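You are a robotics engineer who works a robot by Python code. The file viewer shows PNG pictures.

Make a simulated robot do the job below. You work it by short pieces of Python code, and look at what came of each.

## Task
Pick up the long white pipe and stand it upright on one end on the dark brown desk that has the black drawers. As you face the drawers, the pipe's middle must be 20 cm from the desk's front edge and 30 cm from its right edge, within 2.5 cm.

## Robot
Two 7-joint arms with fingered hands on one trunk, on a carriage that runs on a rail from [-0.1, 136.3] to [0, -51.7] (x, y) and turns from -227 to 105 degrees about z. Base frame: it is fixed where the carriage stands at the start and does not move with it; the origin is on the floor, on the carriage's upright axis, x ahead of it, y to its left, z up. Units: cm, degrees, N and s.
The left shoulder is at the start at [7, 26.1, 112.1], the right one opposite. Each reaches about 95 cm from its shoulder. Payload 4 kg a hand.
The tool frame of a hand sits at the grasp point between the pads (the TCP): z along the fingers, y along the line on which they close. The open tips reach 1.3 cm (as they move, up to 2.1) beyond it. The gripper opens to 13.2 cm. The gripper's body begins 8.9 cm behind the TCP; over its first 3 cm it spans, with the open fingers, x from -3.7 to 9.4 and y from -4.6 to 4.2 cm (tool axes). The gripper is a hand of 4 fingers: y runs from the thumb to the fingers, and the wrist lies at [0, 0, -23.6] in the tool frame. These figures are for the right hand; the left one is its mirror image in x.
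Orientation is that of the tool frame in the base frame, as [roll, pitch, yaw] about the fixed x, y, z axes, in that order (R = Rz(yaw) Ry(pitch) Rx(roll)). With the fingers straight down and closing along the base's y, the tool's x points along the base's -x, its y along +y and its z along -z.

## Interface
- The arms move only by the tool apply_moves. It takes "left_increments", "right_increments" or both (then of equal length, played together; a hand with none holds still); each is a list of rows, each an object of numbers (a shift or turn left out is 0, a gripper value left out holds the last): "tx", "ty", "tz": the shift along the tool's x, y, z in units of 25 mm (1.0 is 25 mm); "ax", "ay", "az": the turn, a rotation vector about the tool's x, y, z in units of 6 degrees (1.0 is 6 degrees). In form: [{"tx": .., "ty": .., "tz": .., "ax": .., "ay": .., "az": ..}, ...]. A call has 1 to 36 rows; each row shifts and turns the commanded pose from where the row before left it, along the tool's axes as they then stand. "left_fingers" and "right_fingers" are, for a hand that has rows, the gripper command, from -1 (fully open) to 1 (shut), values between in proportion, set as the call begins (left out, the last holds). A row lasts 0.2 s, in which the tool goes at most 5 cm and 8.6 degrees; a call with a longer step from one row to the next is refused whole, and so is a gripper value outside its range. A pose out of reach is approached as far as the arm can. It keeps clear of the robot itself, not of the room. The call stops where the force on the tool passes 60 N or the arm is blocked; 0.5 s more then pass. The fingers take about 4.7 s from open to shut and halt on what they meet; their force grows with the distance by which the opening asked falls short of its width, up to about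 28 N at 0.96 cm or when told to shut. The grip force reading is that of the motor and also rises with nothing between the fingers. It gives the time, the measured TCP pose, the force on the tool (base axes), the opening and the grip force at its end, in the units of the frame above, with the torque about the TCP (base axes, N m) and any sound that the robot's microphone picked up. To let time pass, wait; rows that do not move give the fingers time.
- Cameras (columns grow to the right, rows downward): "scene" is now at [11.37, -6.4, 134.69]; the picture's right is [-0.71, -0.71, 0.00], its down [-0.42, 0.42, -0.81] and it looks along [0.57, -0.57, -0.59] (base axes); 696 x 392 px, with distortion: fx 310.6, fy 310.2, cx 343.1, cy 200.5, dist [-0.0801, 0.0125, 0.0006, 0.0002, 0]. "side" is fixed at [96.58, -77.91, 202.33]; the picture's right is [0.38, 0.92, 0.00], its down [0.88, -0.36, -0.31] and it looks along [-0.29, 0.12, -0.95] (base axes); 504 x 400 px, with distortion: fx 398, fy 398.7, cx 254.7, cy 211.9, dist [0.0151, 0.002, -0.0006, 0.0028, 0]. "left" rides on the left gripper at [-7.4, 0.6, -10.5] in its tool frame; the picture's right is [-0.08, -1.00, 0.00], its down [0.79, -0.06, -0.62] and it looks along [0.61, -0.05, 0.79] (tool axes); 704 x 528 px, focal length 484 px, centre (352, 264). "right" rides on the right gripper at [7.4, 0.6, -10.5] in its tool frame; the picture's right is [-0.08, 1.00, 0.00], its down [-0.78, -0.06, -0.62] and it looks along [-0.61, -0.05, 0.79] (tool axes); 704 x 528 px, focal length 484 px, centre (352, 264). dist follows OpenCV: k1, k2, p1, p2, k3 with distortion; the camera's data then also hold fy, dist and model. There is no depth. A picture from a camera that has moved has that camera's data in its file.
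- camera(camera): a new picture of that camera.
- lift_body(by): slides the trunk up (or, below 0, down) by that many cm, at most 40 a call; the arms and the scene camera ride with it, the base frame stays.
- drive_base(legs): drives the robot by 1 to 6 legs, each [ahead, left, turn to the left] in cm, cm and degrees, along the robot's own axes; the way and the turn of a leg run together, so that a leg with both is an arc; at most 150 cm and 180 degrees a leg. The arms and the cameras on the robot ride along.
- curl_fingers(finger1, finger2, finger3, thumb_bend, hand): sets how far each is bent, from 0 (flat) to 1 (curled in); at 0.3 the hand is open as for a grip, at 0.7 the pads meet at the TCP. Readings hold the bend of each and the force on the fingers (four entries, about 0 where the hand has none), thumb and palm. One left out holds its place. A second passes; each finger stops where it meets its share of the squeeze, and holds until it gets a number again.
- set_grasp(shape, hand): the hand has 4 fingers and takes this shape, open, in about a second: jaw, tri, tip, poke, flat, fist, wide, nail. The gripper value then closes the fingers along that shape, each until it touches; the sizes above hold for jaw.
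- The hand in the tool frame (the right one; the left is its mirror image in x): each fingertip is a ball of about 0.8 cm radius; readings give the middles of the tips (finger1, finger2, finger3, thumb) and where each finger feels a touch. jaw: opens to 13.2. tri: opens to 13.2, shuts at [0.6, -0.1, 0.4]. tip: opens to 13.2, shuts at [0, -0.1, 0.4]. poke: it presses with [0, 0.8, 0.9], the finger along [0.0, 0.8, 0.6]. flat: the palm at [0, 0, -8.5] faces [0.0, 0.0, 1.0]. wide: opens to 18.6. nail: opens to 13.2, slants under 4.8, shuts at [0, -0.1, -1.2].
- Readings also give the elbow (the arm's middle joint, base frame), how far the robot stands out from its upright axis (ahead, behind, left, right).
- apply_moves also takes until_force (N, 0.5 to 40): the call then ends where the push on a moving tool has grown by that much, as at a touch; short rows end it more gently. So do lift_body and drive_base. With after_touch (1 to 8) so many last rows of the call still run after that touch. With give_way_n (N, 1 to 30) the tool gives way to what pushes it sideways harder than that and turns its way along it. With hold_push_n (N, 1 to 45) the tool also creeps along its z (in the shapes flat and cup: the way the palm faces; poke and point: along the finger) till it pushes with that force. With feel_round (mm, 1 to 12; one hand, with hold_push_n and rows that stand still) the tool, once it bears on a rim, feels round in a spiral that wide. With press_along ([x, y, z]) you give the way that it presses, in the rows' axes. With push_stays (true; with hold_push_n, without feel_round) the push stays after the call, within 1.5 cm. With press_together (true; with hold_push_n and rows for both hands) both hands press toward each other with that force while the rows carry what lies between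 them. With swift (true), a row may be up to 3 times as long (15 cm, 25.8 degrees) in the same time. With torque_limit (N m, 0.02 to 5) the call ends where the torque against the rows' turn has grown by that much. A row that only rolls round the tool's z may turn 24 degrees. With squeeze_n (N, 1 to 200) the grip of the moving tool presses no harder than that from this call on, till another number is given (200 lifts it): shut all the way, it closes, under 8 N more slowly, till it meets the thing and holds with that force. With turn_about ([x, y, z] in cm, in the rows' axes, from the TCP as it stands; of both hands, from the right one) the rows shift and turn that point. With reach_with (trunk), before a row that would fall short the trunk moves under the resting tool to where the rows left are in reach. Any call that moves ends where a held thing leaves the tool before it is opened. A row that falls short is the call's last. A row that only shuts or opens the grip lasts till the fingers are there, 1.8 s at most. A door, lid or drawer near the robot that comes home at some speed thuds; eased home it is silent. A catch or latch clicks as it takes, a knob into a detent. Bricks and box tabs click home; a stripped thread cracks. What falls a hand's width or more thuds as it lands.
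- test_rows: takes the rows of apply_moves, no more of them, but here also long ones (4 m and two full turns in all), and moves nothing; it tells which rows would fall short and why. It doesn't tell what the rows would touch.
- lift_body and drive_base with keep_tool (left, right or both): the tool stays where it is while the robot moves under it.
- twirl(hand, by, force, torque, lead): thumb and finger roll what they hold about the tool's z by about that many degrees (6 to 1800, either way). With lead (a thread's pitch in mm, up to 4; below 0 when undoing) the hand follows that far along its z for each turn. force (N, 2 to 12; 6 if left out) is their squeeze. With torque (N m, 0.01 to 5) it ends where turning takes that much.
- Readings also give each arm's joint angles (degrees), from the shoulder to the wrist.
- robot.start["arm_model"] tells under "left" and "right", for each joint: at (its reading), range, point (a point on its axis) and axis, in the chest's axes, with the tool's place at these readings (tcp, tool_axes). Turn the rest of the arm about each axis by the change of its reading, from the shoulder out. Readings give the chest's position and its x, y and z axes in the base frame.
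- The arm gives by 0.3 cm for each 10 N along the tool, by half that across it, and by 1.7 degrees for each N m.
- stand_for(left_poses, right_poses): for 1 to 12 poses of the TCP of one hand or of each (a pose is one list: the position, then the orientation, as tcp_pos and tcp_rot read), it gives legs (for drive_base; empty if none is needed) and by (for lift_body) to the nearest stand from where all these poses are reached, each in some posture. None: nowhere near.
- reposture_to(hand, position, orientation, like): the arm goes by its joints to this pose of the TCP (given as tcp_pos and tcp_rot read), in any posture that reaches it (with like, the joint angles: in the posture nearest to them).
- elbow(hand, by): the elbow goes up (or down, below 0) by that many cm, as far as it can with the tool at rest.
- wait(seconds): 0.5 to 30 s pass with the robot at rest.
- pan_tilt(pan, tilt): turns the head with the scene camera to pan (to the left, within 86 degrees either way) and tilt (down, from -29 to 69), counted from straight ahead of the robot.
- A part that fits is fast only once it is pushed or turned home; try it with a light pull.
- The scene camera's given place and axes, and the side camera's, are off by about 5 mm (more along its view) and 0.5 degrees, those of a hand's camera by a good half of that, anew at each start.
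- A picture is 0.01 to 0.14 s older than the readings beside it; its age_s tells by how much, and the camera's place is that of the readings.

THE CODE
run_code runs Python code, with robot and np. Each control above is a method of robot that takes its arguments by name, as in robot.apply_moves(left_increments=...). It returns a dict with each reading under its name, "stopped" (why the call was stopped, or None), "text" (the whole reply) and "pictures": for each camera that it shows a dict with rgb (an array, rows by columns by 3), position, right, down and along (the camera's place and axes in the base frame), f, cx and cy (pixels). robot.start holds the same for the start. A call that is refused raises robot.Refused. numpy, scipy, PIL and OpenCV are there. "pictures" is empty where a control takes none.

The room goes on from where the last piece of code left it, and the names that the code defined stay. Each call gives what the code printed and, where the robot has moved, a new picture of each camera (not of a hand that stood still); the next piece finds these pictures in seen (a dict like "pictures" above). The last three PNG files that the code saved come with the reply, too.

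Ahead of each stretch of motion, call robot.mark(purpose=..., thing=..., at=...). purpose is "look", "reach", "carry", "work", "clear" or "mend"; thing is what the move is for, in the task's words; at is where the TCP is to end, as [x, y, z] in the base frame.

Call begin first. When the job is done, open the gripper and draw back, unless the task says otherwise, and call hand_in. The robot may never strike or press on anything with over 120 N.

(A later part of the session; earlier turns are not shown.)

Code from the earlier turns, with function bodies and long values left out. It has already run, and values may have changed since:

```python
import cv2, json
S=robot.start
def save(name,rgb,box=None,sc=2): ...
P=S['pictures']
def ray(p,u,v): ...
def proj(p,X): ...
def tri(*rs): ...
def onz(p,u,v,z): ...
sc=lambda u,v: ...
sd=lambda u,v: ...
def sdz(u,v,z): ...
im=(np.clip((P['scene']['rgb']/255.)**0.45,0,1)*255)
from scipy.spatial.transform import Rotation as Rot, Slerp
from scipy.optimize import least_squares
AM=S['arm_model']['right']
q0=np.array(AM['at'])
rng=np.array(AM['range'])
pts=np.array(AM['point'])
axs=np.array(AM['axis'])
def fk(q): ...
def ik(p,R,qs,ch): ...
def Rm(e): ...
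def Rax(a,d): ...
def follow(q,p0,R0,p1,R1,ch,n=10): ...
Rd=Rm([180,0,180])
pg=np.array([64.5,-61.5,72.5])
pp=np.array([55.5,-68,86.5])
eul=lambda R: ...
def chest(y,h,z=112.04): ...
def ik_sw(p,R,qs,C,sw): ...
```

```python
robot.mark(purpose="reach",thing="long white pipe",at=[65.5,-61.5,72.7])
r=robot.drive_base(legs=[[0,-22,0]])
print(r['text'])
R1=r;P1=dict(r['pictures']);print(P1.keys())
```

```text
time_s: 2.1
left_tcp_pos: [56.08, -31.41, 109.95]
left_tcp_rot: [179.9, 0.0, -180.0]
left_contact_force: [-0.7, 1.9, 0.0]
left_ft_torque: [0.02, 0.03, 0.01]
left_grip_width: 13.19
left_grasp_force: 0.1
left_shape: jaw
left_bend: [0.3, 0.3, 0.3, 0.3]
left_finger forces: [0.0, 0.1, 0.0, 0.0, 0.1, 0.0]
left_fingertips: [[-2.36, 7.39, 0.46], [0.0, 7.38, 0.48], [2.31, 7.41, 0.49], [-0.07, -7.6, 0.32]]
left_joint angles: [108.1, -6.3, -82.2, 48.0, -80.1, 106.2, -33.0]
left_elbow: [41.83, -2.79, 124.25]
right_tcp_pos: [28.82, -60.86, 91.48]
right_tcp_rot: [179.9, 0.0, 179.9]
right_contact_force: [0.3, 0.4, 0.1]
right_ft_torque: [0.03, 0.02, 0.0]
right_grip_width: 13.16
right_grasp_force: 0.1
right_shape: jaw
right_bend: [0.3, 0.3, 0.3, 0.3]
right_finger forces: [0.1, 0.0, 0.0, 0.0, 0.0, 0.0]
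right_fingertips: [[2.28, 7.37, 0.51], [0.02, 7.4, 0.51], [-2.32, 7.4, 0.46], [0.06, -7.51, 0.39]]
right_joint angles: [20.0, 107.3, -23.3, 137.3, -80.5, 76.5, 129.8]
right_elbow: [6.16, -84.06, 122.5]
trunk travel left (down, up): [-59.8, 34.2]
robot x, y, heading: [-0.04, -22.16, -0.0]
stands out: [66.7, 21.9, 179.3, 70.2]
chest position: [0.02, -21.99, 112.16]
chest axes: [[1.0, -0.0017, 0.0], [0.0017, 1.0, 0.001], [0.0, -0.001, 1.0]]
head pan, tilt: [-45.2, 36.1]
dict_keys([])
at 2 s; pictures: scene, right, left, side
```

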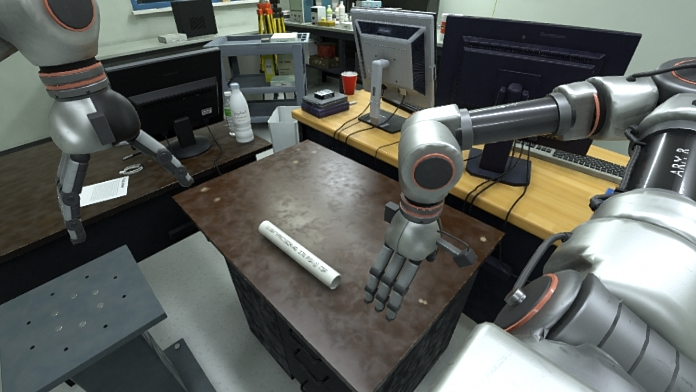

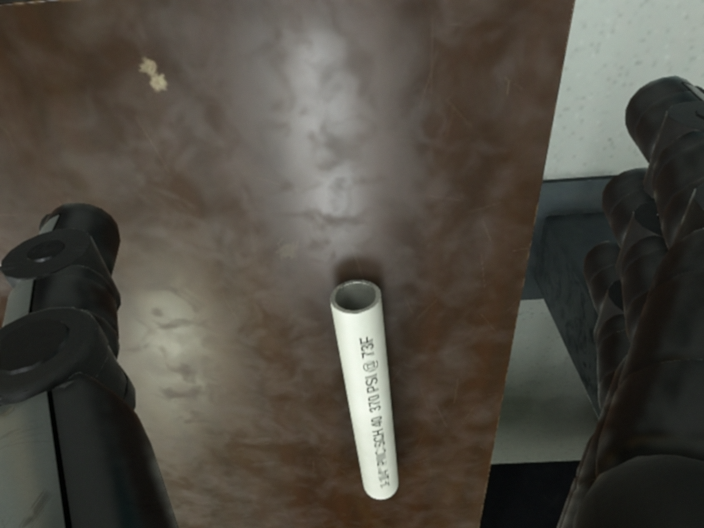

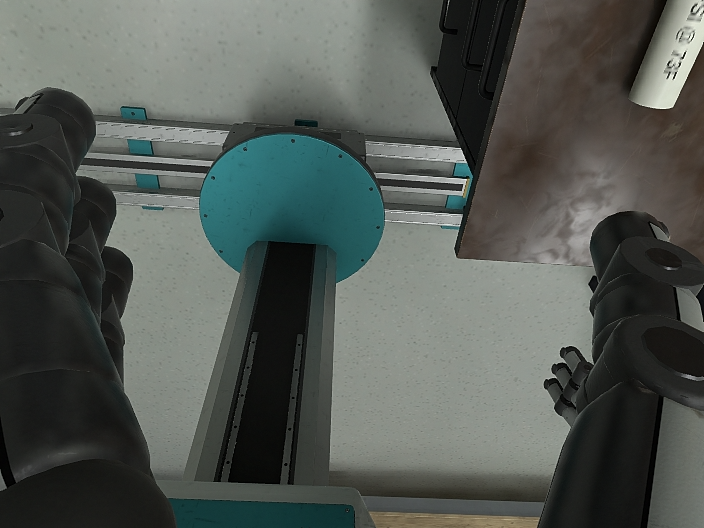

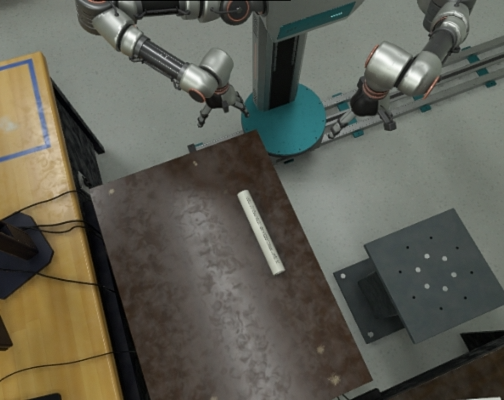

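```python
P1=dict(seen)
for k,p in P1.items(): print(k,p['position'])
save('a.png',P1['right']['rgb'],sc=2)
save('b.png',P1['left']['rgb'],(404,0,704,300),4)
save('c.png',P1['scene']['rgb'],(160,130,520,392),4)
```

```text
scene [ 11.35 -28.46 134.68]
right [ 21.5  -60.31 102.18]
left [ 63.56 -31.01 120.56]
side [ 96.58 -77.91 202.33]
at 2 s; pictures: a.png, b.png, c.png
```

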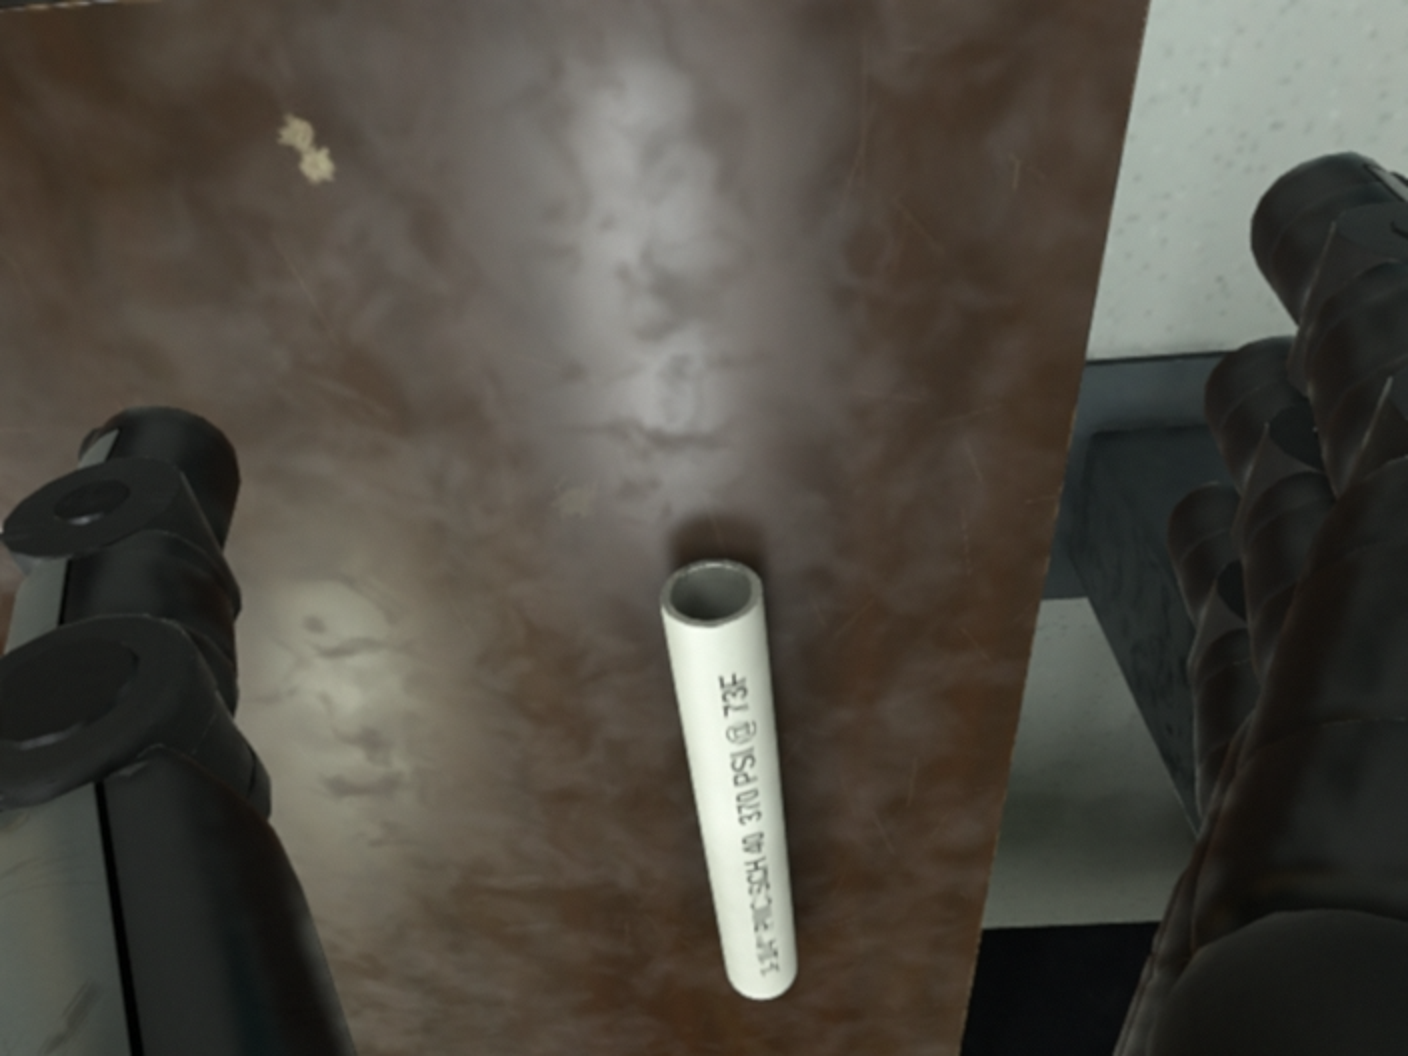

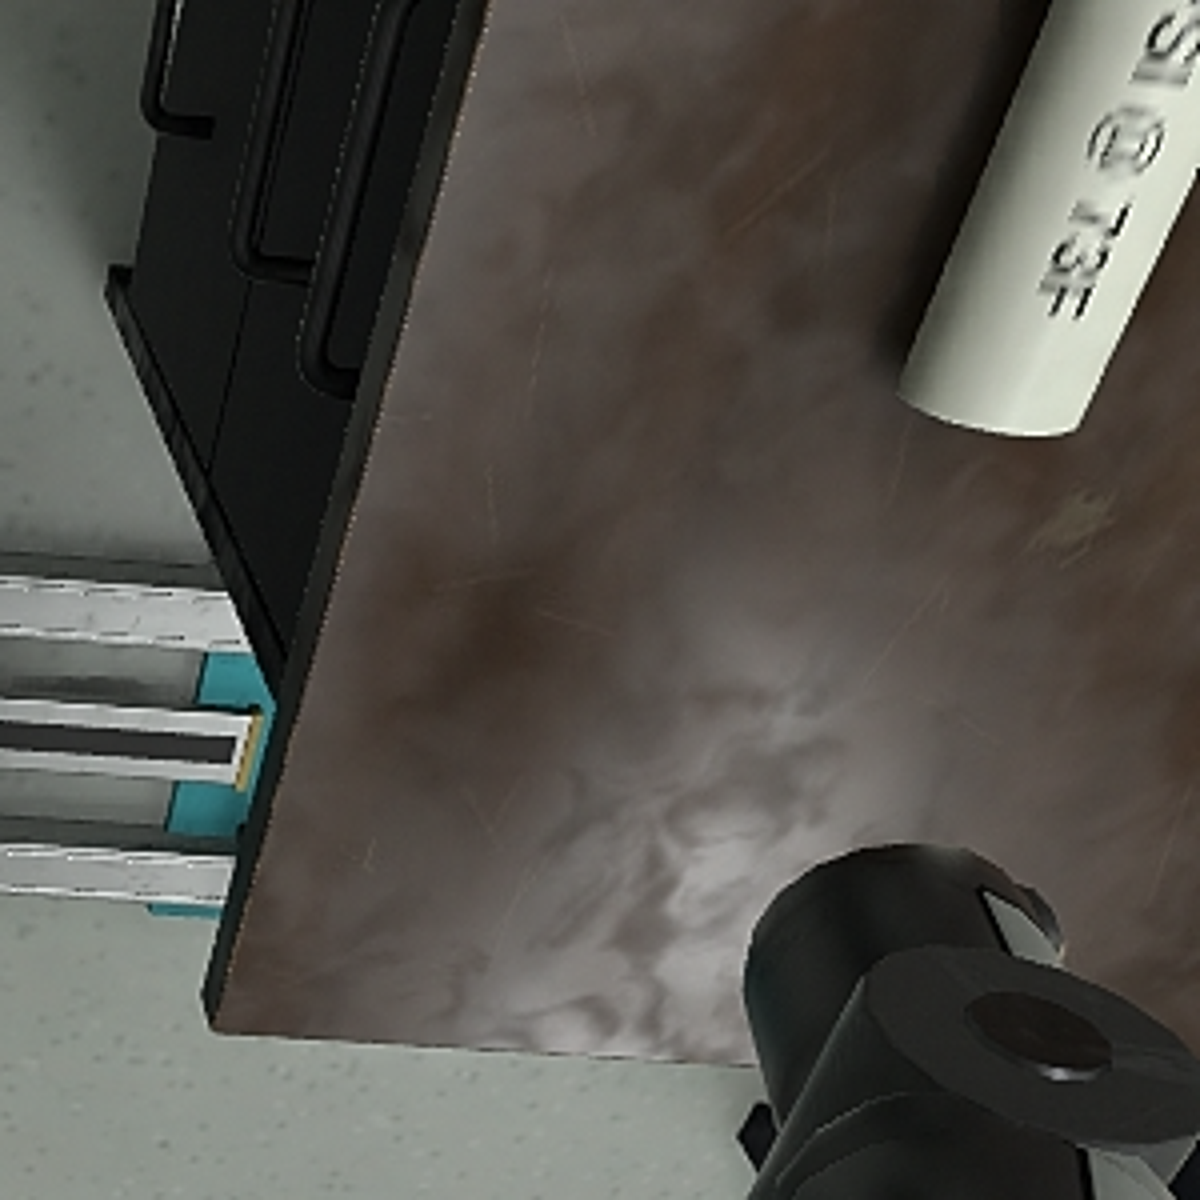

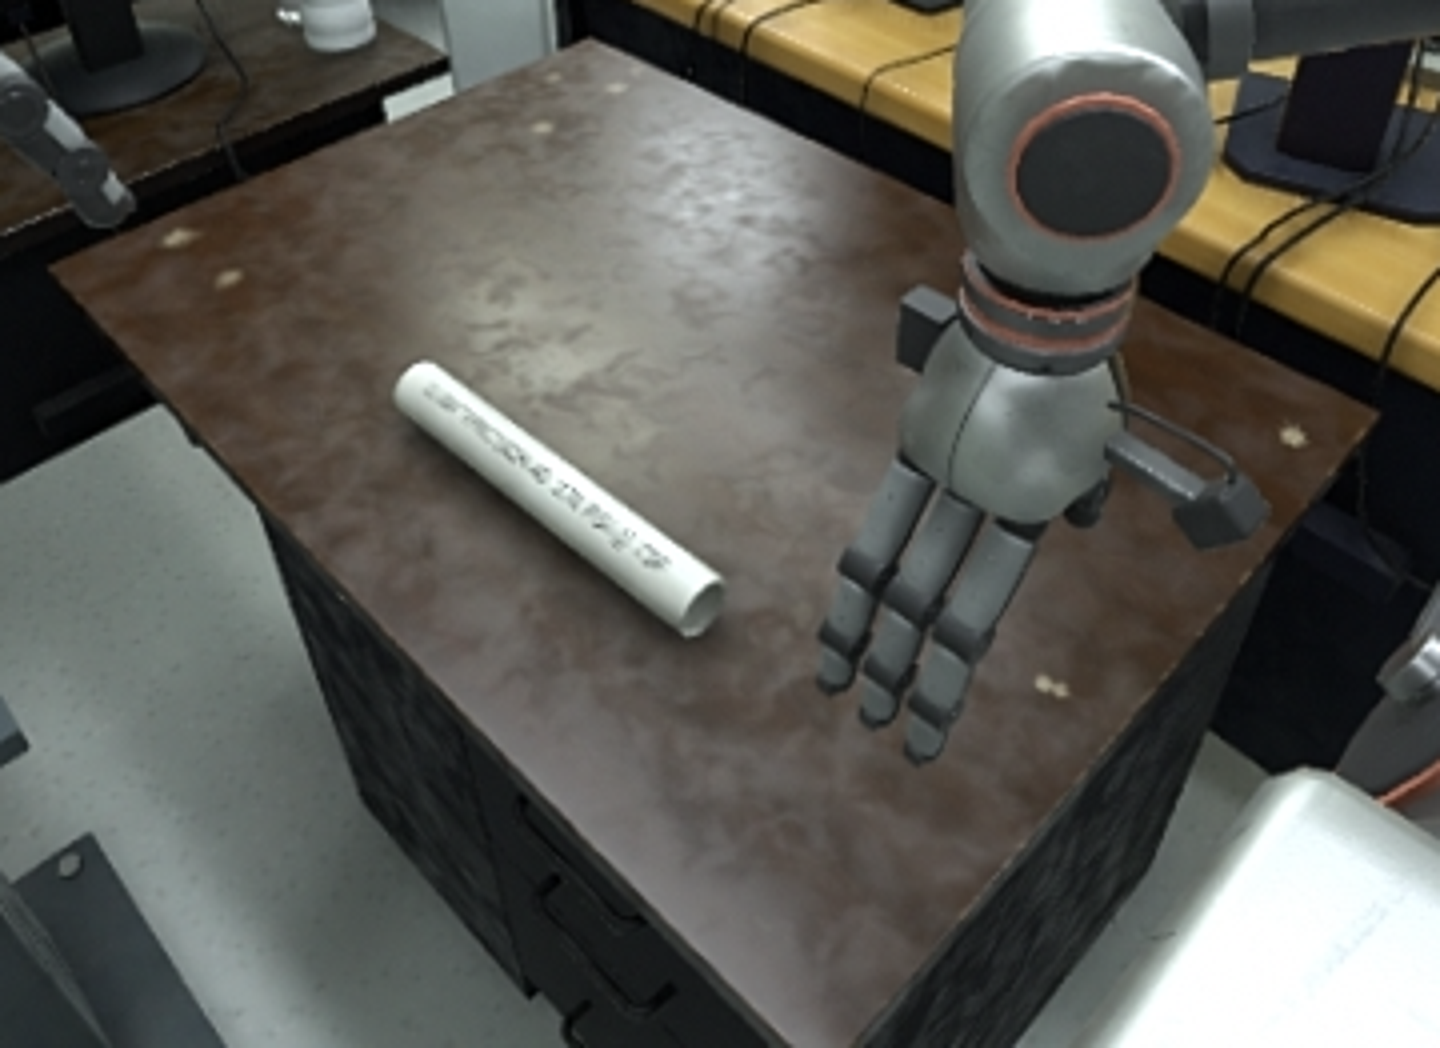

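```python
def adj(p,d):
    A=np.array([p['right'],p['down'],p['along']],float).T
    B=A@Rot.from_rotvec(np.radians(d[3:])).as_matrix()
    q=dict(p);q['position']=np.array(p['position'])+A@d[:3];q['right'],q['down'],q['along']=B.T;return q
def px(l,s,o=(0,0)): return [(o[0]+u/s-.5,o[1]+v/s-.5) for u,v in l]
obs=[]  # (cam, pic, kind, uv)
def add(cam,pic,kind,l,s,o=(0,0)):
    for uv in px(l,s,o): obs.append((cam,pic[cam],kind,uv))
def corner(cam,pic,ks,uv,s,o=(0,0)):
    for k in ks: add(cam,pic,k,[uv],s,o)
corner('scene',P,'FR',(780,936),6,(300,170));corner('scene',P,'FL',(455,347),2);corner('scene',P,'BL',(682,254),2);corner('scene',P,'BR',(1057,406),2)
o=(160,130)
corner('scene',P1,'FL',(49,267),4,o);corner('scene',P1,'BL',(591,38),4,o);corner('scene',P1,'BR',(1379,413),4,o)
add('scene',P1,'F',[(343,597),(795,1045)],4,o);add('scene',P1,'R',[(853,1045),(1244,577)],4,o)
corner('side',P,'FR',(339,118),6,(200,110));corner('side',P,'FL',(1117,1139),3);corner('side',P,'BR',(268,567),3)
add('right',P,'F',[(402,2),(516,490),(655,1050)],2);add('right',P,'R',[(10,5),(55,1)],2)
add('right',P1,'F',[(1149,2),(1086,360),(982,928),(959,1052)],2);add('right',P1,'R',[(2,11),(130,1)],2)
add('left',P,'F',[(1296,422),(1406,215)],2)
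ol=(404,0)
corner('left',P1,'FR',(214,1030),4,ol);add('left',P1,'F',[(491,2),(350,525)],4,ol);add('left',P1,'R',[(750,1066)],4,ol)
# spots
add('scene',P,'s0',[(1022,414)],2);add('side',P,'s0',[(335,574)],3);add('scene',P1,'s0',[(1293,435)],4,o)
add('scene',P,'s1',[(538,351)],2);add('side',P,'s1',[(962,1048)],3);add('scene',P1,'s1',[(229,277)],4,o)
add('scene',P,'s2',[(510,335)],2);add('side',P,'s2',[(1003,1138)],3);add('scene',P1,'s2',[(177,237)],4,o)
add('side',P,'s3',[(585,489)],3);add('scene',P1,'s3',[(1052,686)],4,o);add('right',P1,'s3',[(306,149)],2)
add('right',P1,'s4',[(573,500)],2);add('left',P1,'s4',[(1073,522)],4,ol)
add('right',P1,'s5',[(1017,172)],2);add('left',P1,'s5',[(371,855)],4,ol);add('right',P,'s5',[(355,220)],2)
# pipe silhouette, rims
add('right',P1,'sil',[(662,610),(726,968),(763,595),(797,960)],2)
add('right',P,'sil',[(243,595),(433,950),(368,992),(272,825)],2)
add('left',P1,'sil',[(1051,2),(901,385),(1198,172),(1081,425)],4,ol)
add('side',P,'sil',[(224,508),(291,484),(441,988),(511,958)],6,(200,110))
add('right',P1,'near',[(712,593)],2);add('scene',P1,'near',[(703,609)],4,o)
add('right',P1,'rimN',[(712,627),(714,560)],2);add('left',P1,'rimN',[(1000,435)],4,ol);add('side',P,'rimN',[(255,485)],6,(200,110))
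add('right',P1,'rimF',[(762,999)],2);add('right',P,'rimF',[(397,1010)],2);add('side',P,'far',[(477,976)],6,(200,110));add('scene',P1,'rimF',[(406,370)],4,o)
cams=['scene','side','right','left']
def res(x):
    z,xr,yf,th,W,D,x0,y0,x1,y1,rad=x[:11];sp=x[11:23].reshape(6,2);cd=x[23:].reshape(4,6)
    ex=np.array([np.cos(th),np.sin(th),0]);ey=np.array([-np.sin(th),np.cos(th),0]);C=np.array([xr,yf,z])
    A=np.array([x0,y0,z+rad]);B=np.array([x1,y1,z+rad]);ax=(B-A)/np.linalg.norm(B-A)
    out=[]
    for cam,p,k,uv in obs:
        q=adj(p,cd[cams.index(cam)]);o_,r_=ray(q,*uv)
        def line(a,d,off=0):
            n=np.cross(r_,d);n/=np.linalg.norm(n);dist=(a-o_)@n
            t=(a[2]-o_[2])/r_[2]
            return ((abs(dist)-off) if off else dist)/t*p['f']
        if k=='F': out.append(line(C,ex))
        elif k=='R': out.append(line(C,ey))
        elif k=='L': out.append(line(C+W*ex,ey))
        elif k=='B': out.append(line(C-D*ey,ex))
        elif k=='sil': out.append(line(A,ax,rad))
        elif k in('near','far'): out+=list(proj(q,A if k=='near' else B)[0]-uv)
        elif k[:3]=='rim':
            c=A if k=='rimN' else B;t=(c-o_)@ax/(r_@ax);out.append((np.linalg.norm(o_+t*r_-c)-rad)*abs(r_@ax)/t*p['f'])
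        else: out+=list(proj(q,[*sp[int(k[1])],z])[0]-uv)
    sg=np.array([[.4,.4,.7,.4,.4,.4]]*2+[[.22,.22,.35,.22,.22,.22]]*2)
    return np.r_[np.array(out)/0.8,(cd/sg).ravel()]
x0=np.r_[70,25.5,-48,0,94,64,48.5,-62,79,-61.5,2.1,[29.6,-105,105,-59,115,-59,30,-75,46,-67,31,-51],np.zeros(24)]
sol=least_squares(res,x0,loss='soft_l1');X=sol.x
sdv=np.sqrt(np.diag(np.linalg.inv(sol.jac.T@sol.jac)))
for n,a,b in zip('z xr yf th W D x0 y0 x1 y1 rad'.split(),X,sdv): print(n,round(a,3),round(b,3))
CD=dict(zip(cams,X[23:].reshape(4,6)));print(X[23:].reshape(4,6).round(2));print(sol.fun.round(1))
```

```text
z 69.809 0.271
xr 25.592 0.25
yf -47.843 0.204
th -0.001 0.002
W 94.05 0.442
D 64.816 0.343
x0 48.441 0.249
y0 -62.424 0.207
x1 79.001 0.332
y1 -61.661 0.234
rad 2.12 0.026
[[-0.27  0.11  0.68 -0.57 -0.11  0.27]
 [ 0.04 -0.01 -0.39  0.08  0.1  -0.24]
 [-0.13 -0.05  0.27 -0.09 -0.18 -0.11]
 [-0.08  0.16 -0.12 -0.23  0.03  0.03]]
[ 0.7  0.8 -1.   0.2  0.6  0.5  0.1 -0.7 -0.5  0.1 -0.2 -0.2 -0.2  0.1
  1.8 -1.   0.7 -0.4 -0.7 -0.6 -0.4 -0.3  0.   0.1  0.3 -1.8  0.4  0.1
  0.  -0.3  0.7  0.1 -0.1  0.2 -0.5  0.2  0.5  0.1 -0.3 -0.1  0.   0.3
  0.1  0.4 -0.3  0.1 -0.2  0.1 -0.   0.3 -0.4  0.2 -0.3  0.2  0.3  0.1
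  0.3  0.1  0.2  0.1  0.2  0.2  0.1  0.2 -0.   0.   0.7  0.1  1.1  0.7
 -0.4 -0.1 -0.5  0.1  0.2  0.1  0.3  0.8  0.2  0.2 -0.1  0.   0.1 -4.6
  0.2 -1.   0.3  0.7 -0.2 -0.1 -0.2  0.  -0.6 -0.4  0.4 -0.3 -0.5 -0.4
  0.3  0.2 -0.1 -0.1 -0.1 -0.1  0.1 -0.7  0.3  1.  -1.4 -0.3  0.7  0.1
 -0.  -0.6  0.2  0.3 -0.6 -0.6 -0.2  0.8 -0.4 -0.8 -0.5 -0.4  0.7 -0.3
 -1.1  0.1  0.1]
at 2 s; pictures: none, as the robot has not moved
```

```python
def pose(r): return np.array(r['right_tcp_pos'],float),Rm(r['right_tcp_rot'])
def rows_from(ps):
    out=[]
    for (p0,R0),(p1,R1_) in zip(ps[:-1],ps[1:]):
        t=R0.T@(p1-p0)/2.5;a=np.degrees(Rot.from_matrix(R0.T@R1_).as_rotvec())/6
        out.append(dict(zip(['tx','ty','tz','ax','ay','az'],[float(v) for v in np.r_[t,a]])))
    return out
def bez(cp,s):
    cp=[np.array(c,float) for c in cp]
    while len(cp)>1: cp=[a*(1-s)+b*s for a,b in zip(cp[:-1],cp[1:])]
    return cp[0]
ease=lambda s:0.35*s+0.65*(3*s*s-2*s**3)
def path(cp,R0,R1_,n):
    sl=Slerp([0,1],Rot.from_matrix([R0,R1_]))
    return [(bez(cp,ease(s)),sl(min(1,ease(s))).as_matrix()) for s in np.linspace(0,1,n+1)]
def show(r):
    print('stopped:',r['stopped'])
    print('\n'.join(l for l in r['text'].split('\n') if not l.startswith('left_')))
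Rg=Rax([0,0,1],1.43)@Rd;pg=np.array([65.2,-62.0,72.5])
p,R=pose(R1)
pre=path([p,[50,-61.5,88],[65.2,-62,86],[65.2,-62,79]],R,Rg,13)
for yaw in (15,25):
    Rp=Rax([0,0,1],yaw)@Rax([0,1,0],-90)@Rd;pp=np.array([55,-68,86.6])
    ps=pre+[(pg,Rg),(pg+[0,0,8],Rg),(pp+[0,0,5],Rp),(pp,Rp),(pp-12*Rp[:,2]+[0,0,3],Rp)]
    print(yaw,robot.test_rows(right_increments=rows_from(ps))['text'])
```

```text
15 right hand would fall short: row 16, 17, 18 (row 16: joint 3, 5 at its end (1 is at the shoulder); short by 1.7 cm and 11.0 degrees; another posture of the arm reaches the last pose; with reach_with the robot looks for a place from which the rows are in reach)
right fingertips at the last pose, as now bent (base frame): [[42.0, -63.8, 87.4], [42.0, -63.8, 89.7], [42.0, -63.7, 92.0], [45.8, -78.2, 89.7]]
25 right hand would fall short: row 16, 17, 18 (row 16: the arm can't take that pose from this posture; short by 5.0 cm and 28.0 degrees; another posture of the arm reaches the last pose; with reach_with the robot looks for a place from which the rows are in reach)
right fingertips at the last pose, as now bent (base frame): [[41.5, -66.1, 87.4], [41.5, -66.1, 89.7], [41.5, -66.1, 92.0], [47.7, -79.6, 89.7]]
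at 2 s; pictures: scene, side
```

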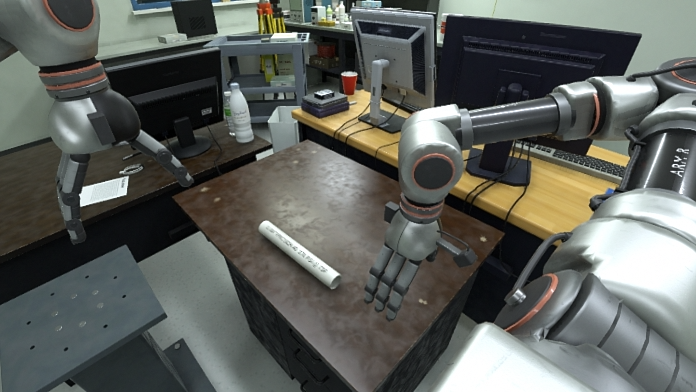

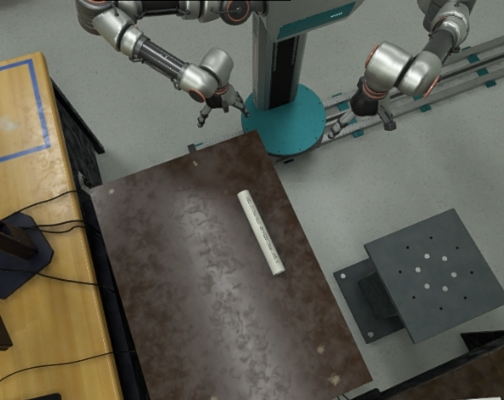

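```python
def tst(ps): return robot.test_rows(right_increments=rows_from(ps))['text'].split('\n')[0][:150]
for nm,Rg_,pit,yaws in (('A',Rg,-90,(45,5,0,-15,-30,-45,-60)),('C',Rg,90,(90,105,120,135,150))):
  for yaw in yaws:
    Rp=Rax([0,0,1],yaw)@Rax([0,1,0],pit)@Rd
    ps=pre+[(pg,Rg),(pg+[0,0,8],Rg),(pp+[0,0,5],Rp),(pp,Rp),(pp-10*Rp[:,2]+[0,0,1],Rp)]
    print(nm,yaw,Rp[:,2].round(2),tst(ps))
```

```text
A 45 [ 0.71  0.71 -0.  ] every row is in reach
A 5 [ 1.    0.09 -0.  ] right hand would fall short: row 16 (row 16: joint 5 at its end (1 is at the shoulder); short by 3.8 cm and 22.0 degrees; another posture of the arm r
A 0 [ 1.  0. -0.] every row is in reach
A -15 [ 0.97 -0.26 -0.  ] every row is in reach
A -30 [ 0.87 -0.5  -0.  ] right hand would fall short: row 16, 17, 18 (row 16: joint 5, 7 at its end (1 is at the shoulder); short by 4.7 cm and 29.0 degrees; another posture o
A -45 [ 0.71 -0.71 -0.  ] right hand would fall short: row 16, 17, 18 (row 16: joint 5, 7 at its end (1 is at the shoulder); short by 4.8 cm and 31.0 degrees; another posture o
A -60 [ 0.5  -0.87 -0.  ] right hand would fall short: row 16, 17, 18 (row 16: joint 5, 7 at its end (1 is at the shoulder); short by 5.0 cm and 34.0 degrees; another posture o
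C 90 [-0. -1. -0.] right hand would fall short: row 16, 17, 18 (row 16: joint 3, 6 at its end (1 is at the shoulder); short by 1.2 cm and 8.0 degrees; another posture of
C 105 [ 0.26 -0.97 -0.  ] right hand would fall short: row 16, 17, 18 (row 16: joint 3, 6 at its end (1 is at the shoulder); short by 0.6 cm and 4.0 degrees; another posture of
C 120 [ 0.5  -0.87 -0.  ] right hand would fall short: row 16, 17, 18 (row 16: joint 3, 6 at its end (1 is at the shoulder); short by 0.5 cm and 4.0 degrees; another posture of
C 135 [ 0.71 -0.71 -0.  ] right hand would fall short: row 17, 18 (row 17: joint 3, 5, 6 at its end (1 is at the shoulder); short by 5.0 cm and 1.0 degrees; another posture of 
C 150 [ 0.87 -0.5  -0.  ] right hand would fall short: row 16, 17, 18 (row 16: joint 3, 5 at its end (1 is at the shoulder); short by 1.8 cm and 17.0 degrees; another posture o
at 2 s; pictures: scene, side
```

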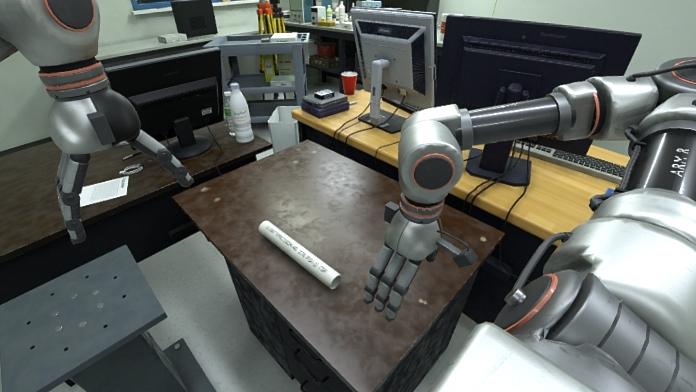

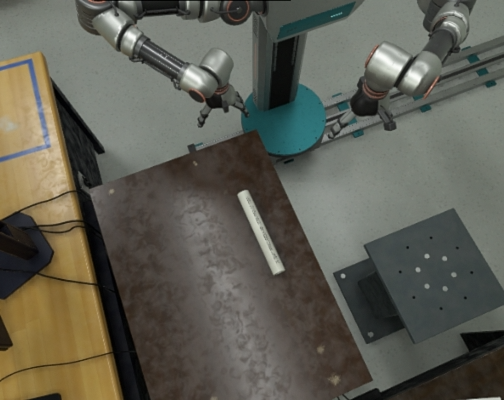

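```python
robot.mark(purpose="reach",thing="long white pipe",at=[65.2,-62.0,72.5])
rw=rows_from(pre);print(max(np.linalg.norm([a['tx'],a['ty'],a['tz']])*2.5 for a in rw))
r=robot.apply_moves(right_increments=rw,right_fingers=-0.05)
show(r);R2=r
```

```text
4.837550936425642
stopped: None
time_s: 6.4
right_tcp_pos: [65.09, -61.87, 78.94]
right_tcp_rot: [-179.6, -0.2, -178.5]
right_contact_force: [0.3, -0.7, 0.2]
right_ft_torque: [-0.02, 0.0, -0.01]
right_grip_width: 6.87
right_grasp_force: 0.1
right_shape: jaw
right_bend: [0.49, 0.49, 0.49, 0.49]
right_finger forces: [0.0, 0.0, 0.0, 0.0, 0.1, 0.1]
right_fingertips: [[2.29, 4.19, 0.44], [0.0, 4.16, 0.5], [-2.31, 4.17, 0.47], [0.04, -4.41, 0.39]]
right_joint angles: [71.3, 45.8, -70.4, 61.3, -104.5, 89.1, 102.0]
right_elbow: [34.05, -72.51, 103.97]
right joints allow a turn about the tool's z of: [70.0, -270.0]
trunk travel left (down, up): [-59.8, 34.2]
robot x, y, heading: [-0.04, -22.19, -0.0]
stands out: [70.4, 21.9, 179.3, 58.3]
chest position: [0.05, -21.99, 111.98]
chest axes: [[1.0, -0.0016, 0.0], [0.0016, 1.0, 0.0001], [0.0, -0.0001, 1.0]]
head pan, tilt: [-45.1, 36.1]
at 6 s; pictures: scene, right, side
```

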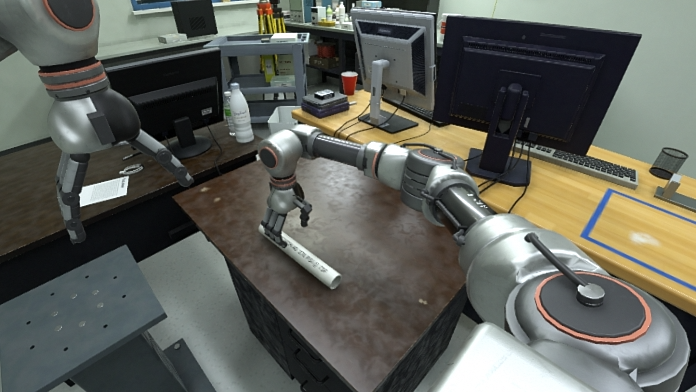

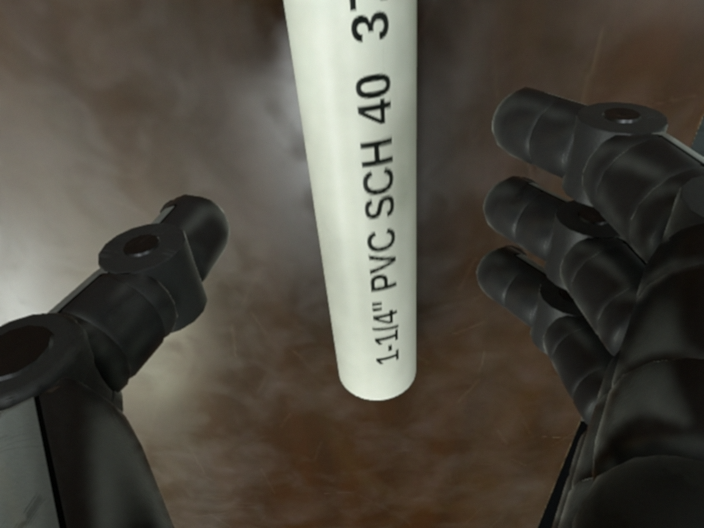

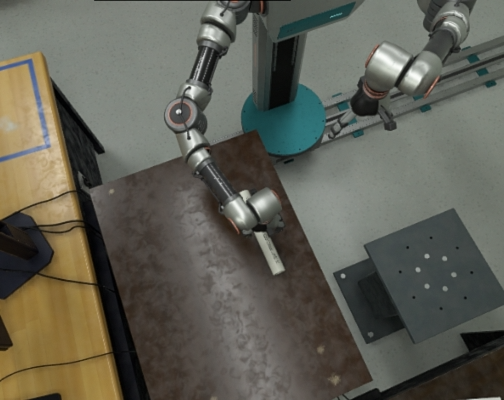

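```python
P2=dict(seen)
def sil(rgb,vs,u0,u1):
    g=rgb.astype(float)[:,:,1];o=[]
    for v in vs:
        row=g[v-1:v+2].mean(0);d=np.gradient(row)
        w=np.where(row[u0:u1]>170)[0]+u0
        a=w[0]-8+np.argmax(d[w[0]-8:w[0]+4]);b=w[-1]-3+np.argmin(d[w[-1]-3:w[-1]+14])
        sub=lambda i:i+0.5*(d[i-1]-d[i+1])/(d[i-1]-2*d[i]+d[i+1])
        o.append((sub(a),sub(b),v))
    return o
ss=sil(P2['right']['rgb'],[5,60,130,200,280,360],250,450);print(np.round(ss,1))
for a,b,v in ss: obs+= [('right',P2['right'],'sil',(a,v)),('right',P2['right'],'sil',(b,v))]
obs.append(('right',P2['right'],'rimF',(378,400.3)))
sol=least_squares(res,X,loss='soft_l1');X=sol.x
sdv=np.sqrt(np.diag(np.linalg.inv(sol.jac.T@sol.jac)))
for n,a,b in zip('z xr yf th W D x0 y0 x1 y1 rad'.split(),X,sdv): print(n,round(a,3),round(b,3))
CD=dict(zip(cams,X[23:].reshape(4,6)));print(X[23:].reshape(4,6).round(2));print(sol.fun[-37:-24].round(1))
p,R=pose(R2);pg=np.array([65.2,-61.9,72.2])
def carry(p0,R0,p1,R1_,n=24,up=6):
    sl=Slerp([0,1],Rot.from_matrix([R0,R1_]));out=[]
    for s in np.linspace(0,1,n+1):
        e=ease(s);rr=ease(np.clip((s-0.14)/0.86,0,1))
        out.append((bez([p0,p0+[0,0,13],(p0+p1)/2*[1,1,0]+[0,0,p1[2]+3],p1],e),sl(min(rr,1)).as_matrix()))
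    return out
for yaw in (-15,0,20,30,35,40,45,55):
    Rp=Rax([0,0,1],yaw)@Rax([0,1,0],-90)@Rd
    cp=carry(pg,Rg,pp+[0,0,3],Rp)
    low=min((a+16.8*b[:,0])[2]-2.1*abs(b[2,2]) for a,b in cp[4:])
    print(yaw,round(low,1),tst([(p,R)]+cp+[(pp,Rp),(pp-10*Rp[:,2]+[0,0,1],Rp)]))
```

```text
[[283.2 412.9   5. ]
 [292.  394.8  60. ]
 [302.4 388.3 130. ]
 [312.8 379.4 200. ]
 [324.5 411.2 280. ]
 [336.3 415.8 360. ]]
z 69.788 0.27
xr 25.521 0.246
yf -47.87 0.191
th -0.002 0.002
W 94.236 0.42
D 64.896 0.341
x0 48.429 0.248
y0 -62.474 0.188
x1 79.145 0.26
y1 -61.737 0.185
rad 2.038 0.018
[[-0.22  0.13  0.58 -0.55 -0.09  0.3 ]
 [ 0.05  0.02 -0.57  0.07  0.08 -0.17]
 [-0.09 -0.05  0.23  0.01 -0.3  -0.13]
 [-0.05  0.14 -0.12 -0.28  0.02  0.04]]
[ -0.    3.5  -0.6 -17.2  -0.5 -26.3  -0.4 -38.6  -0.1  -0.1   0.3   4.7
   0. ]
-15 72.8 every row is in reach
0 72.8 every row is in reach
20 72.8 every row is in reach
30 72.8 every row is in reach
35 72.8 every row is in reach
40 72.8 every row is in reach
45 72.8 every row is in reach
55 72.8 every row is in reach
at 6 s; pictures: scene, side
```

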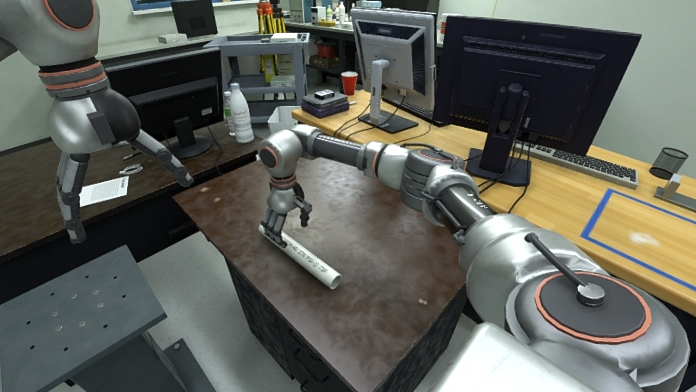

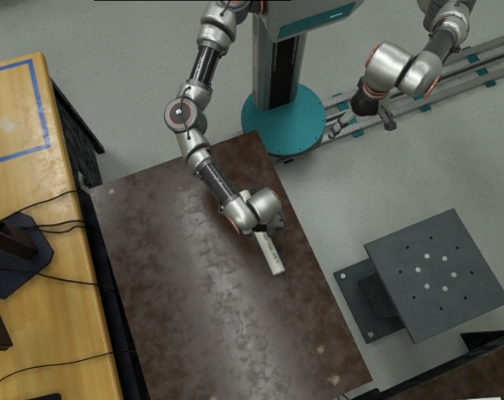

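```python
obs=obs[:-13]
g=P2['right']['rgb'].astype(float)[:,:,1]
for a,b,v in ss:
    d=np.gradient(g[v-1:v+2].mean(0));i=413+np.argmin(d[413:430]);b=i+0.5*(d[i-1]-d[i+1])/(d[i-1]-2*d[i]+d[i+1]);print(round(b,1),end=' ')
    obs+= [('right',P2['right'],'sil',(a,v)),('right',P2['right'],'sil',(b,v))]
obs.append(('right',P2['right'],'rimF',(378,400.3)))
sol=least_squares(res,X,loss='soft_l1');X=sol.x
sdv=np.sqrt(np.diag(np.linalg.inv(sol.jac.T@sol.jac)))
for n,a,b in zip('z xr yf th W D x0 y0 x1 y1 rad'.split(),X,sdv): print(n,round(a,3),round(b,3))
CD=dict(zip(cams,X[23:].reshape(4,6)));print(X[23:].reshape(4,6).round(2));print(sol.fun[-37:-24].round(1))
im=P2['right']['rgb'].copy();q=adj(P2['right'],CD['right']);p,R=pose(R2)
im=cv2.resize(im,None,fx=2,fy=2,interpolation=cv2.INTER_CUBIC)
for t in R2['right_fingertips']:
    w=p+R@np.array(t);uv=proj(q,w)[0];rr=0.8*q['f']/((w-q['position'])@q['along'])
    cv2.circle(im,tuple(int(x) for x in (uv+.5)*2),int(rr*2),(0,255,0),1)
save('a.png',im,sc=1)
```

```text
416.5 416.4 416.1 415.9 415.9 415.8 z 69.817 0.27
xr 25.585 0.245
yf -47.829 0.211
th -0.0 0.002
W 93.993 0.402
D 64.79 0.334
x0 48.431 0.245
y0 -62.39 0.207
x1 78.938 0.255
y1 -61.613 0.207
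rad 2.126 0.011
[[-0.27  0.12  0.69 -0.58 -0.12  0.25]
 [ 0.04 -0.02 -0.33  0.1   0.11 -0.28]
 [-0.15 -0.04  0.26 -0.08 -0.11 -0.11]
 [-0.09  0.16 -0.11 -0.24  0.03  0.01]]
[ 0.3  0.2 -0.3  0.2 -0.2 -0.1 -0.1 -0.2  0.1  0.1  0.4  0.1 -0.1]
at 6 s; pictures: a.png
```

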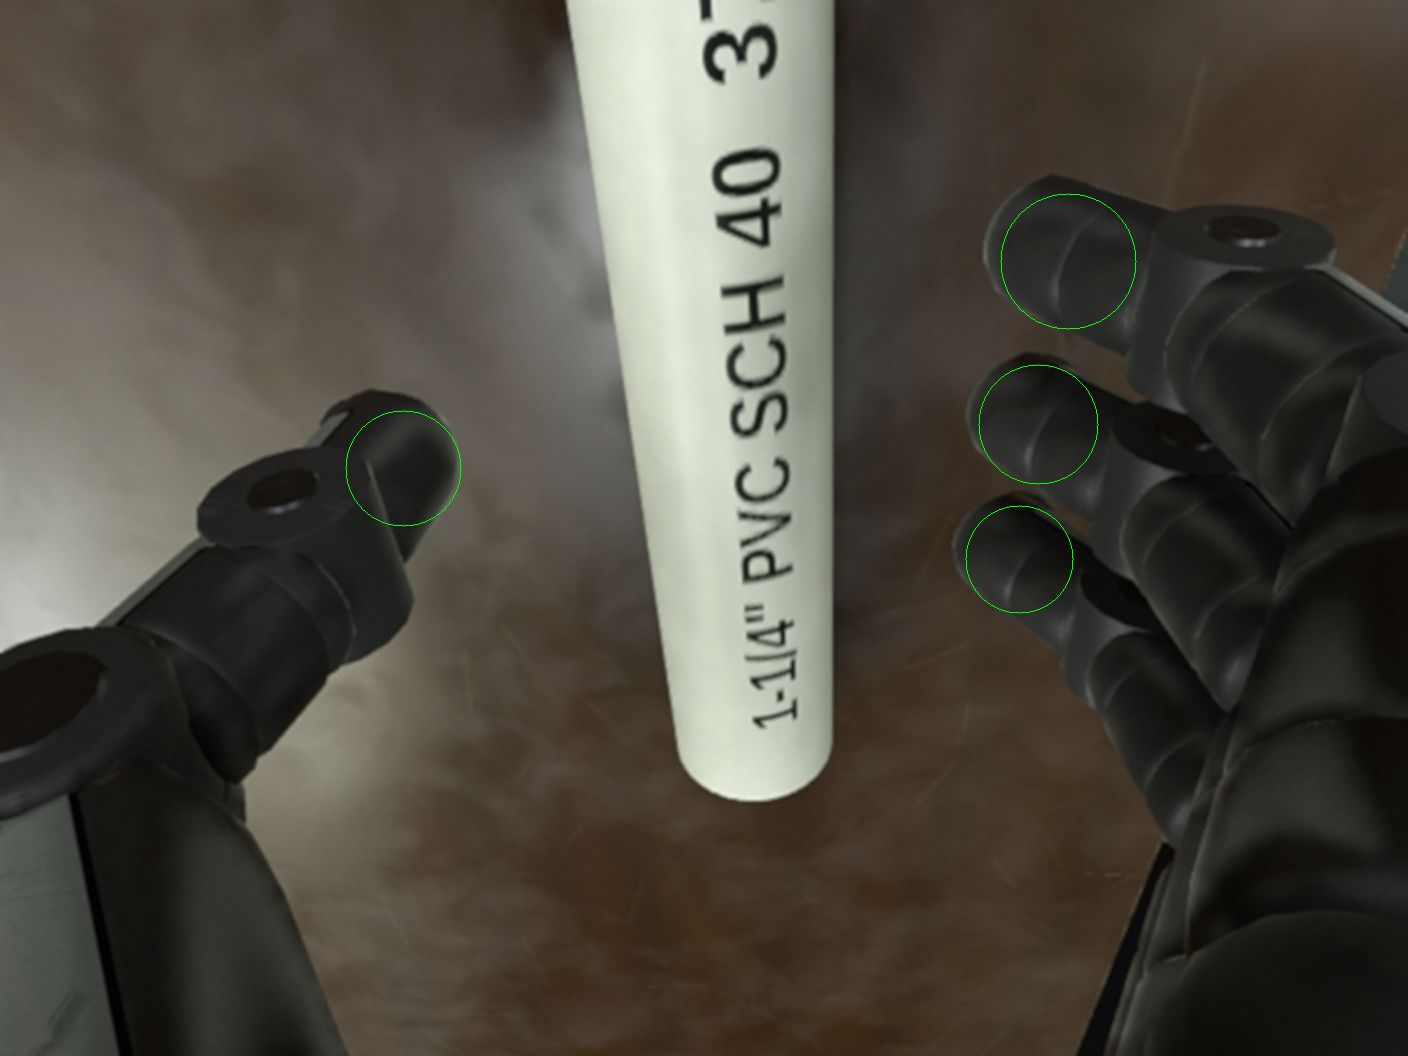

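```python
robot.mark(purpose="reach",thing="long white pipe",at=[65.1,-61.9,72.2])
r=robot.apply_moves(right_increments=[{'tz':v/2.5} for v in (1.5,2.0,1.7,1.05,0.5)])
print(r['stopped'],r['right_tcp_pos'],r['right_tcp_rot'],r['right_contact_force'])
if r['stopped'] is None and np.linalg.norm(r['right_contact_force'])<4:
    r=robot.apply_moves(right_increments=[{}],right_fingers=1,squeeze_n=22)
show(r);R3=r
```

```text
None [65.26, -62.02, 72.28] [-179.6, -0.1, -178.6] [-0.6, -0.3, 0.5]
stopped: None
time_s: 10.2
right_tcp_pos: [65.27, -61.98, 72.26]
right_tcp_rot: [-179.6, -0.1, -178.5]
right_contact_force: [0.9, -1.1, -0.1]
right_mean force: [-0.15, 0.09, 0.11]
right_ft_torque: [-0.03, -0.05, 0.01]
right_grip_width: 3.7
right_grasp_force: 21.6
right_shape: jaw
right_bend: [0.59, 0.59, 0.59, 0.58]
right_finger forces: [6.7, 6.7, 6.9, 0.0, 20.4, 0.1]
right_fingertips: [[2.28, 2.6, 0.47], [0.04, 2.62, 0.5], [-2.3, 2.6, 0.49], [0.0, -2.81, 0.34]]
right_touch: [[2.24, 2.03, 0.49], [0.03, 2.04, 0.45], [-2.34, 2.04, 0.54], [0.04, -2.1, 0.18]]
right_joint angles: [66.2, 43.4, -71.1, 56.6, -105.8, 82.3, 100.0]
right_elbow: [34.01, -71.5, 101.31]
right joints allow a turn about the tool's z of: [70.0, -270.0]
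trunk travel left (down, up): [-59.8, 34.2]
robot x, y, heading: [-0.04, -22.19, -0.0]
stands out: [70.5, 21.8, 179.3, 57.1]
chest position: [0.07, -21.99, 111.98]
chest axes: [[1.0, -0.0016, -0.0002], [0.0016, 1.0, 0.0001], [0.0002, -0.0001, 1.0]]
head pan, tilt: [-45.1, 36.1]
at 10 s; pictures: scene, right, side
```

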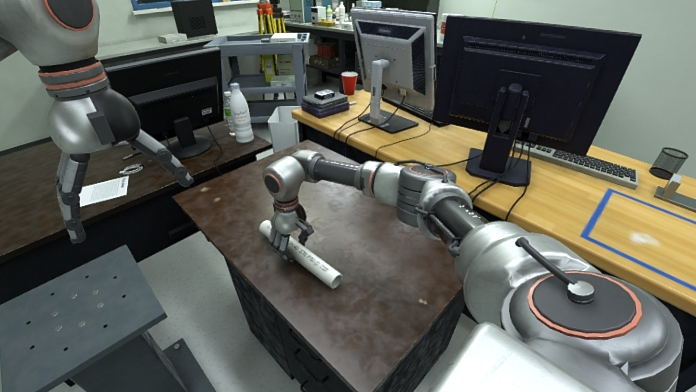

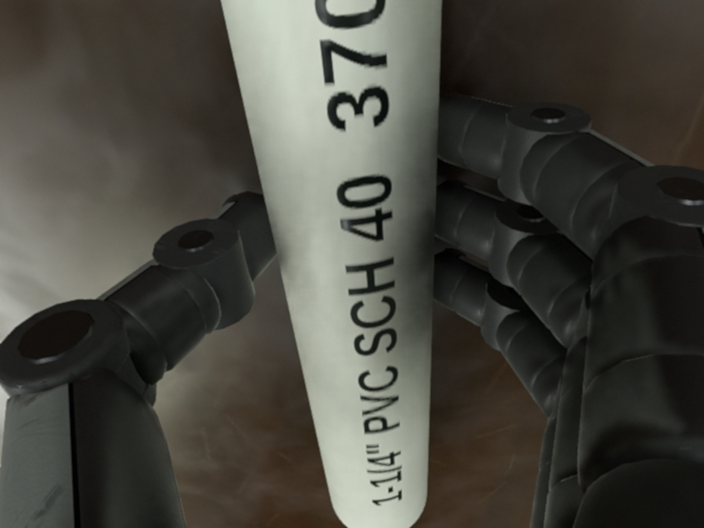

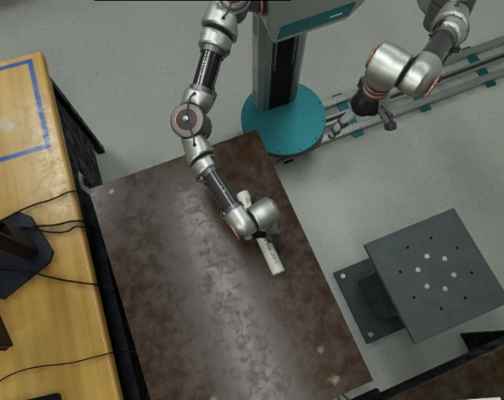

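```python
print(onz(P['side'],905/3,78/3,115.1)-[28.94,-38.81,115.1])
def axes(q):
    R=np.eye(3);o=[]
    for i in range(7):
        o.append(R@axs[i]);R=R@Rot.from_rotvec(axs[i]*np.radians(q[i]-q0[i])).as_matrix()
    return o
tgt=np.array([55.6,-67.85,69.82]);foot=np.array([16.84,-0.03,0.35])
p,R=pose(R3)
for yaw in (0,20,30,40):
    Rp=Rax([0,0,1],yaw)@Rax([0,1,0],-90)@Rd;pp=tgt-Rp@foot
    for sw in (50,70,90):
        q,e,el=ik_sw(pp,Rp,np.array([-23,52,24,108,-46,30,14.]),chest(-22,0),sw);print(yaw,sw,q.round(),round(e,1),el.round(),axes(q)[5].round(2))
    cp=carry(p,R,pp+[0,0,3],Rp)
    print(tst(cp+[(pp,Rp),(pp-10*Rp[:,2]+[0,0,1],Rp)]))
print([round((a+16.8*b[:,0])[2]-2.1*abs(b[2,2]),1) for a,b in cp])
```

```text
[-3.14810267  3.76598041  0.        ]
0 50 [-22.  35.   7. 112. -54.  -7.  -1.] 0.0 [ -1. -70.  83.] [ 0.   -0.02  1.  ]
0 70 [-25.  51.   3. 110. -79. -17.  38.] 0.0 [ -0. -77.  89.] [0.   0.61 0.79]
0 90 [-25.  67. -10. 110. -77. -33.  47.] 0.0 [  4. -82.  97.] [0.   0.73 0.68]
every row is in reach
20 50 [-19.  37.  15. 101. -49.  25.  -3.] 0.0 [  0. -71.  83.] [ 0.02 -0.04  1.  ]
20 70 [-27.  51.   5. 114.  20.   8. -63.] 0.0 [ -1. -77.  90.] [ 0.3  -0.84  0.46]
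20 90 [ -34.   66.    8.  122.   85.   13. -117.] 0.0 [  1. -82.  98.] [ 0.31 -0.84 -0.45]
every row is in reach
30 50 [-15.  39.  15.  94. -46.  39.  -4.] 0.0 [  2. -72.  84.] [ 0.03 -0.06  1.  ]
30 70 [-23.  53.   4. 101. -11.  27. -30.] 0.0 [  1. -78.  90.] [ 0.25 -0.44  0.86]
30 90 [-29.  68.  -2. 110.  34.  24. -68.] 0.0 [  3. -83.  98.] [ 0.46 -0.8   0.38]
every row is in reach
40 50 [-10.  42.  13.  86. -44.  52.  -5.] 0.0 [  5. -74.  85.] [ 0.06 -0.07  1.  ]
40 70 [-16.  56.   1.  91. -17.  42. -23.] 0.0 [  4. -79.  91.] [ 0.25 -0.3   0.92]
40 90 [-20.  70. -10.  97.  14.  38. -47.] 0.0 [  5. -83.  98.] [ 0.47 -0.56  0.69]
every row is in reach
[np.float64(70.2), np.float64(70.9), np.float64(71.8), np.float64(72.9), np.float64(73.8), np.float64(74.5), np.float64(75.1), np.float64(75.5), np.float64(75.8), np.float64(75.9), np.float64(76.0), np.float64(75.9), np.float64(75.7), np.float64(75.4), np.float64(75.1), np.float64(74.8), np.float64(74.5), np.float64(74.2), np.float64(73.9), np.float64(73.6), np.float64(73.4), np.float64(73.2), np.float64(73.1), np.float64(73.0), np.float64(72.9)]
at 10 s; pictures: scene, side
```

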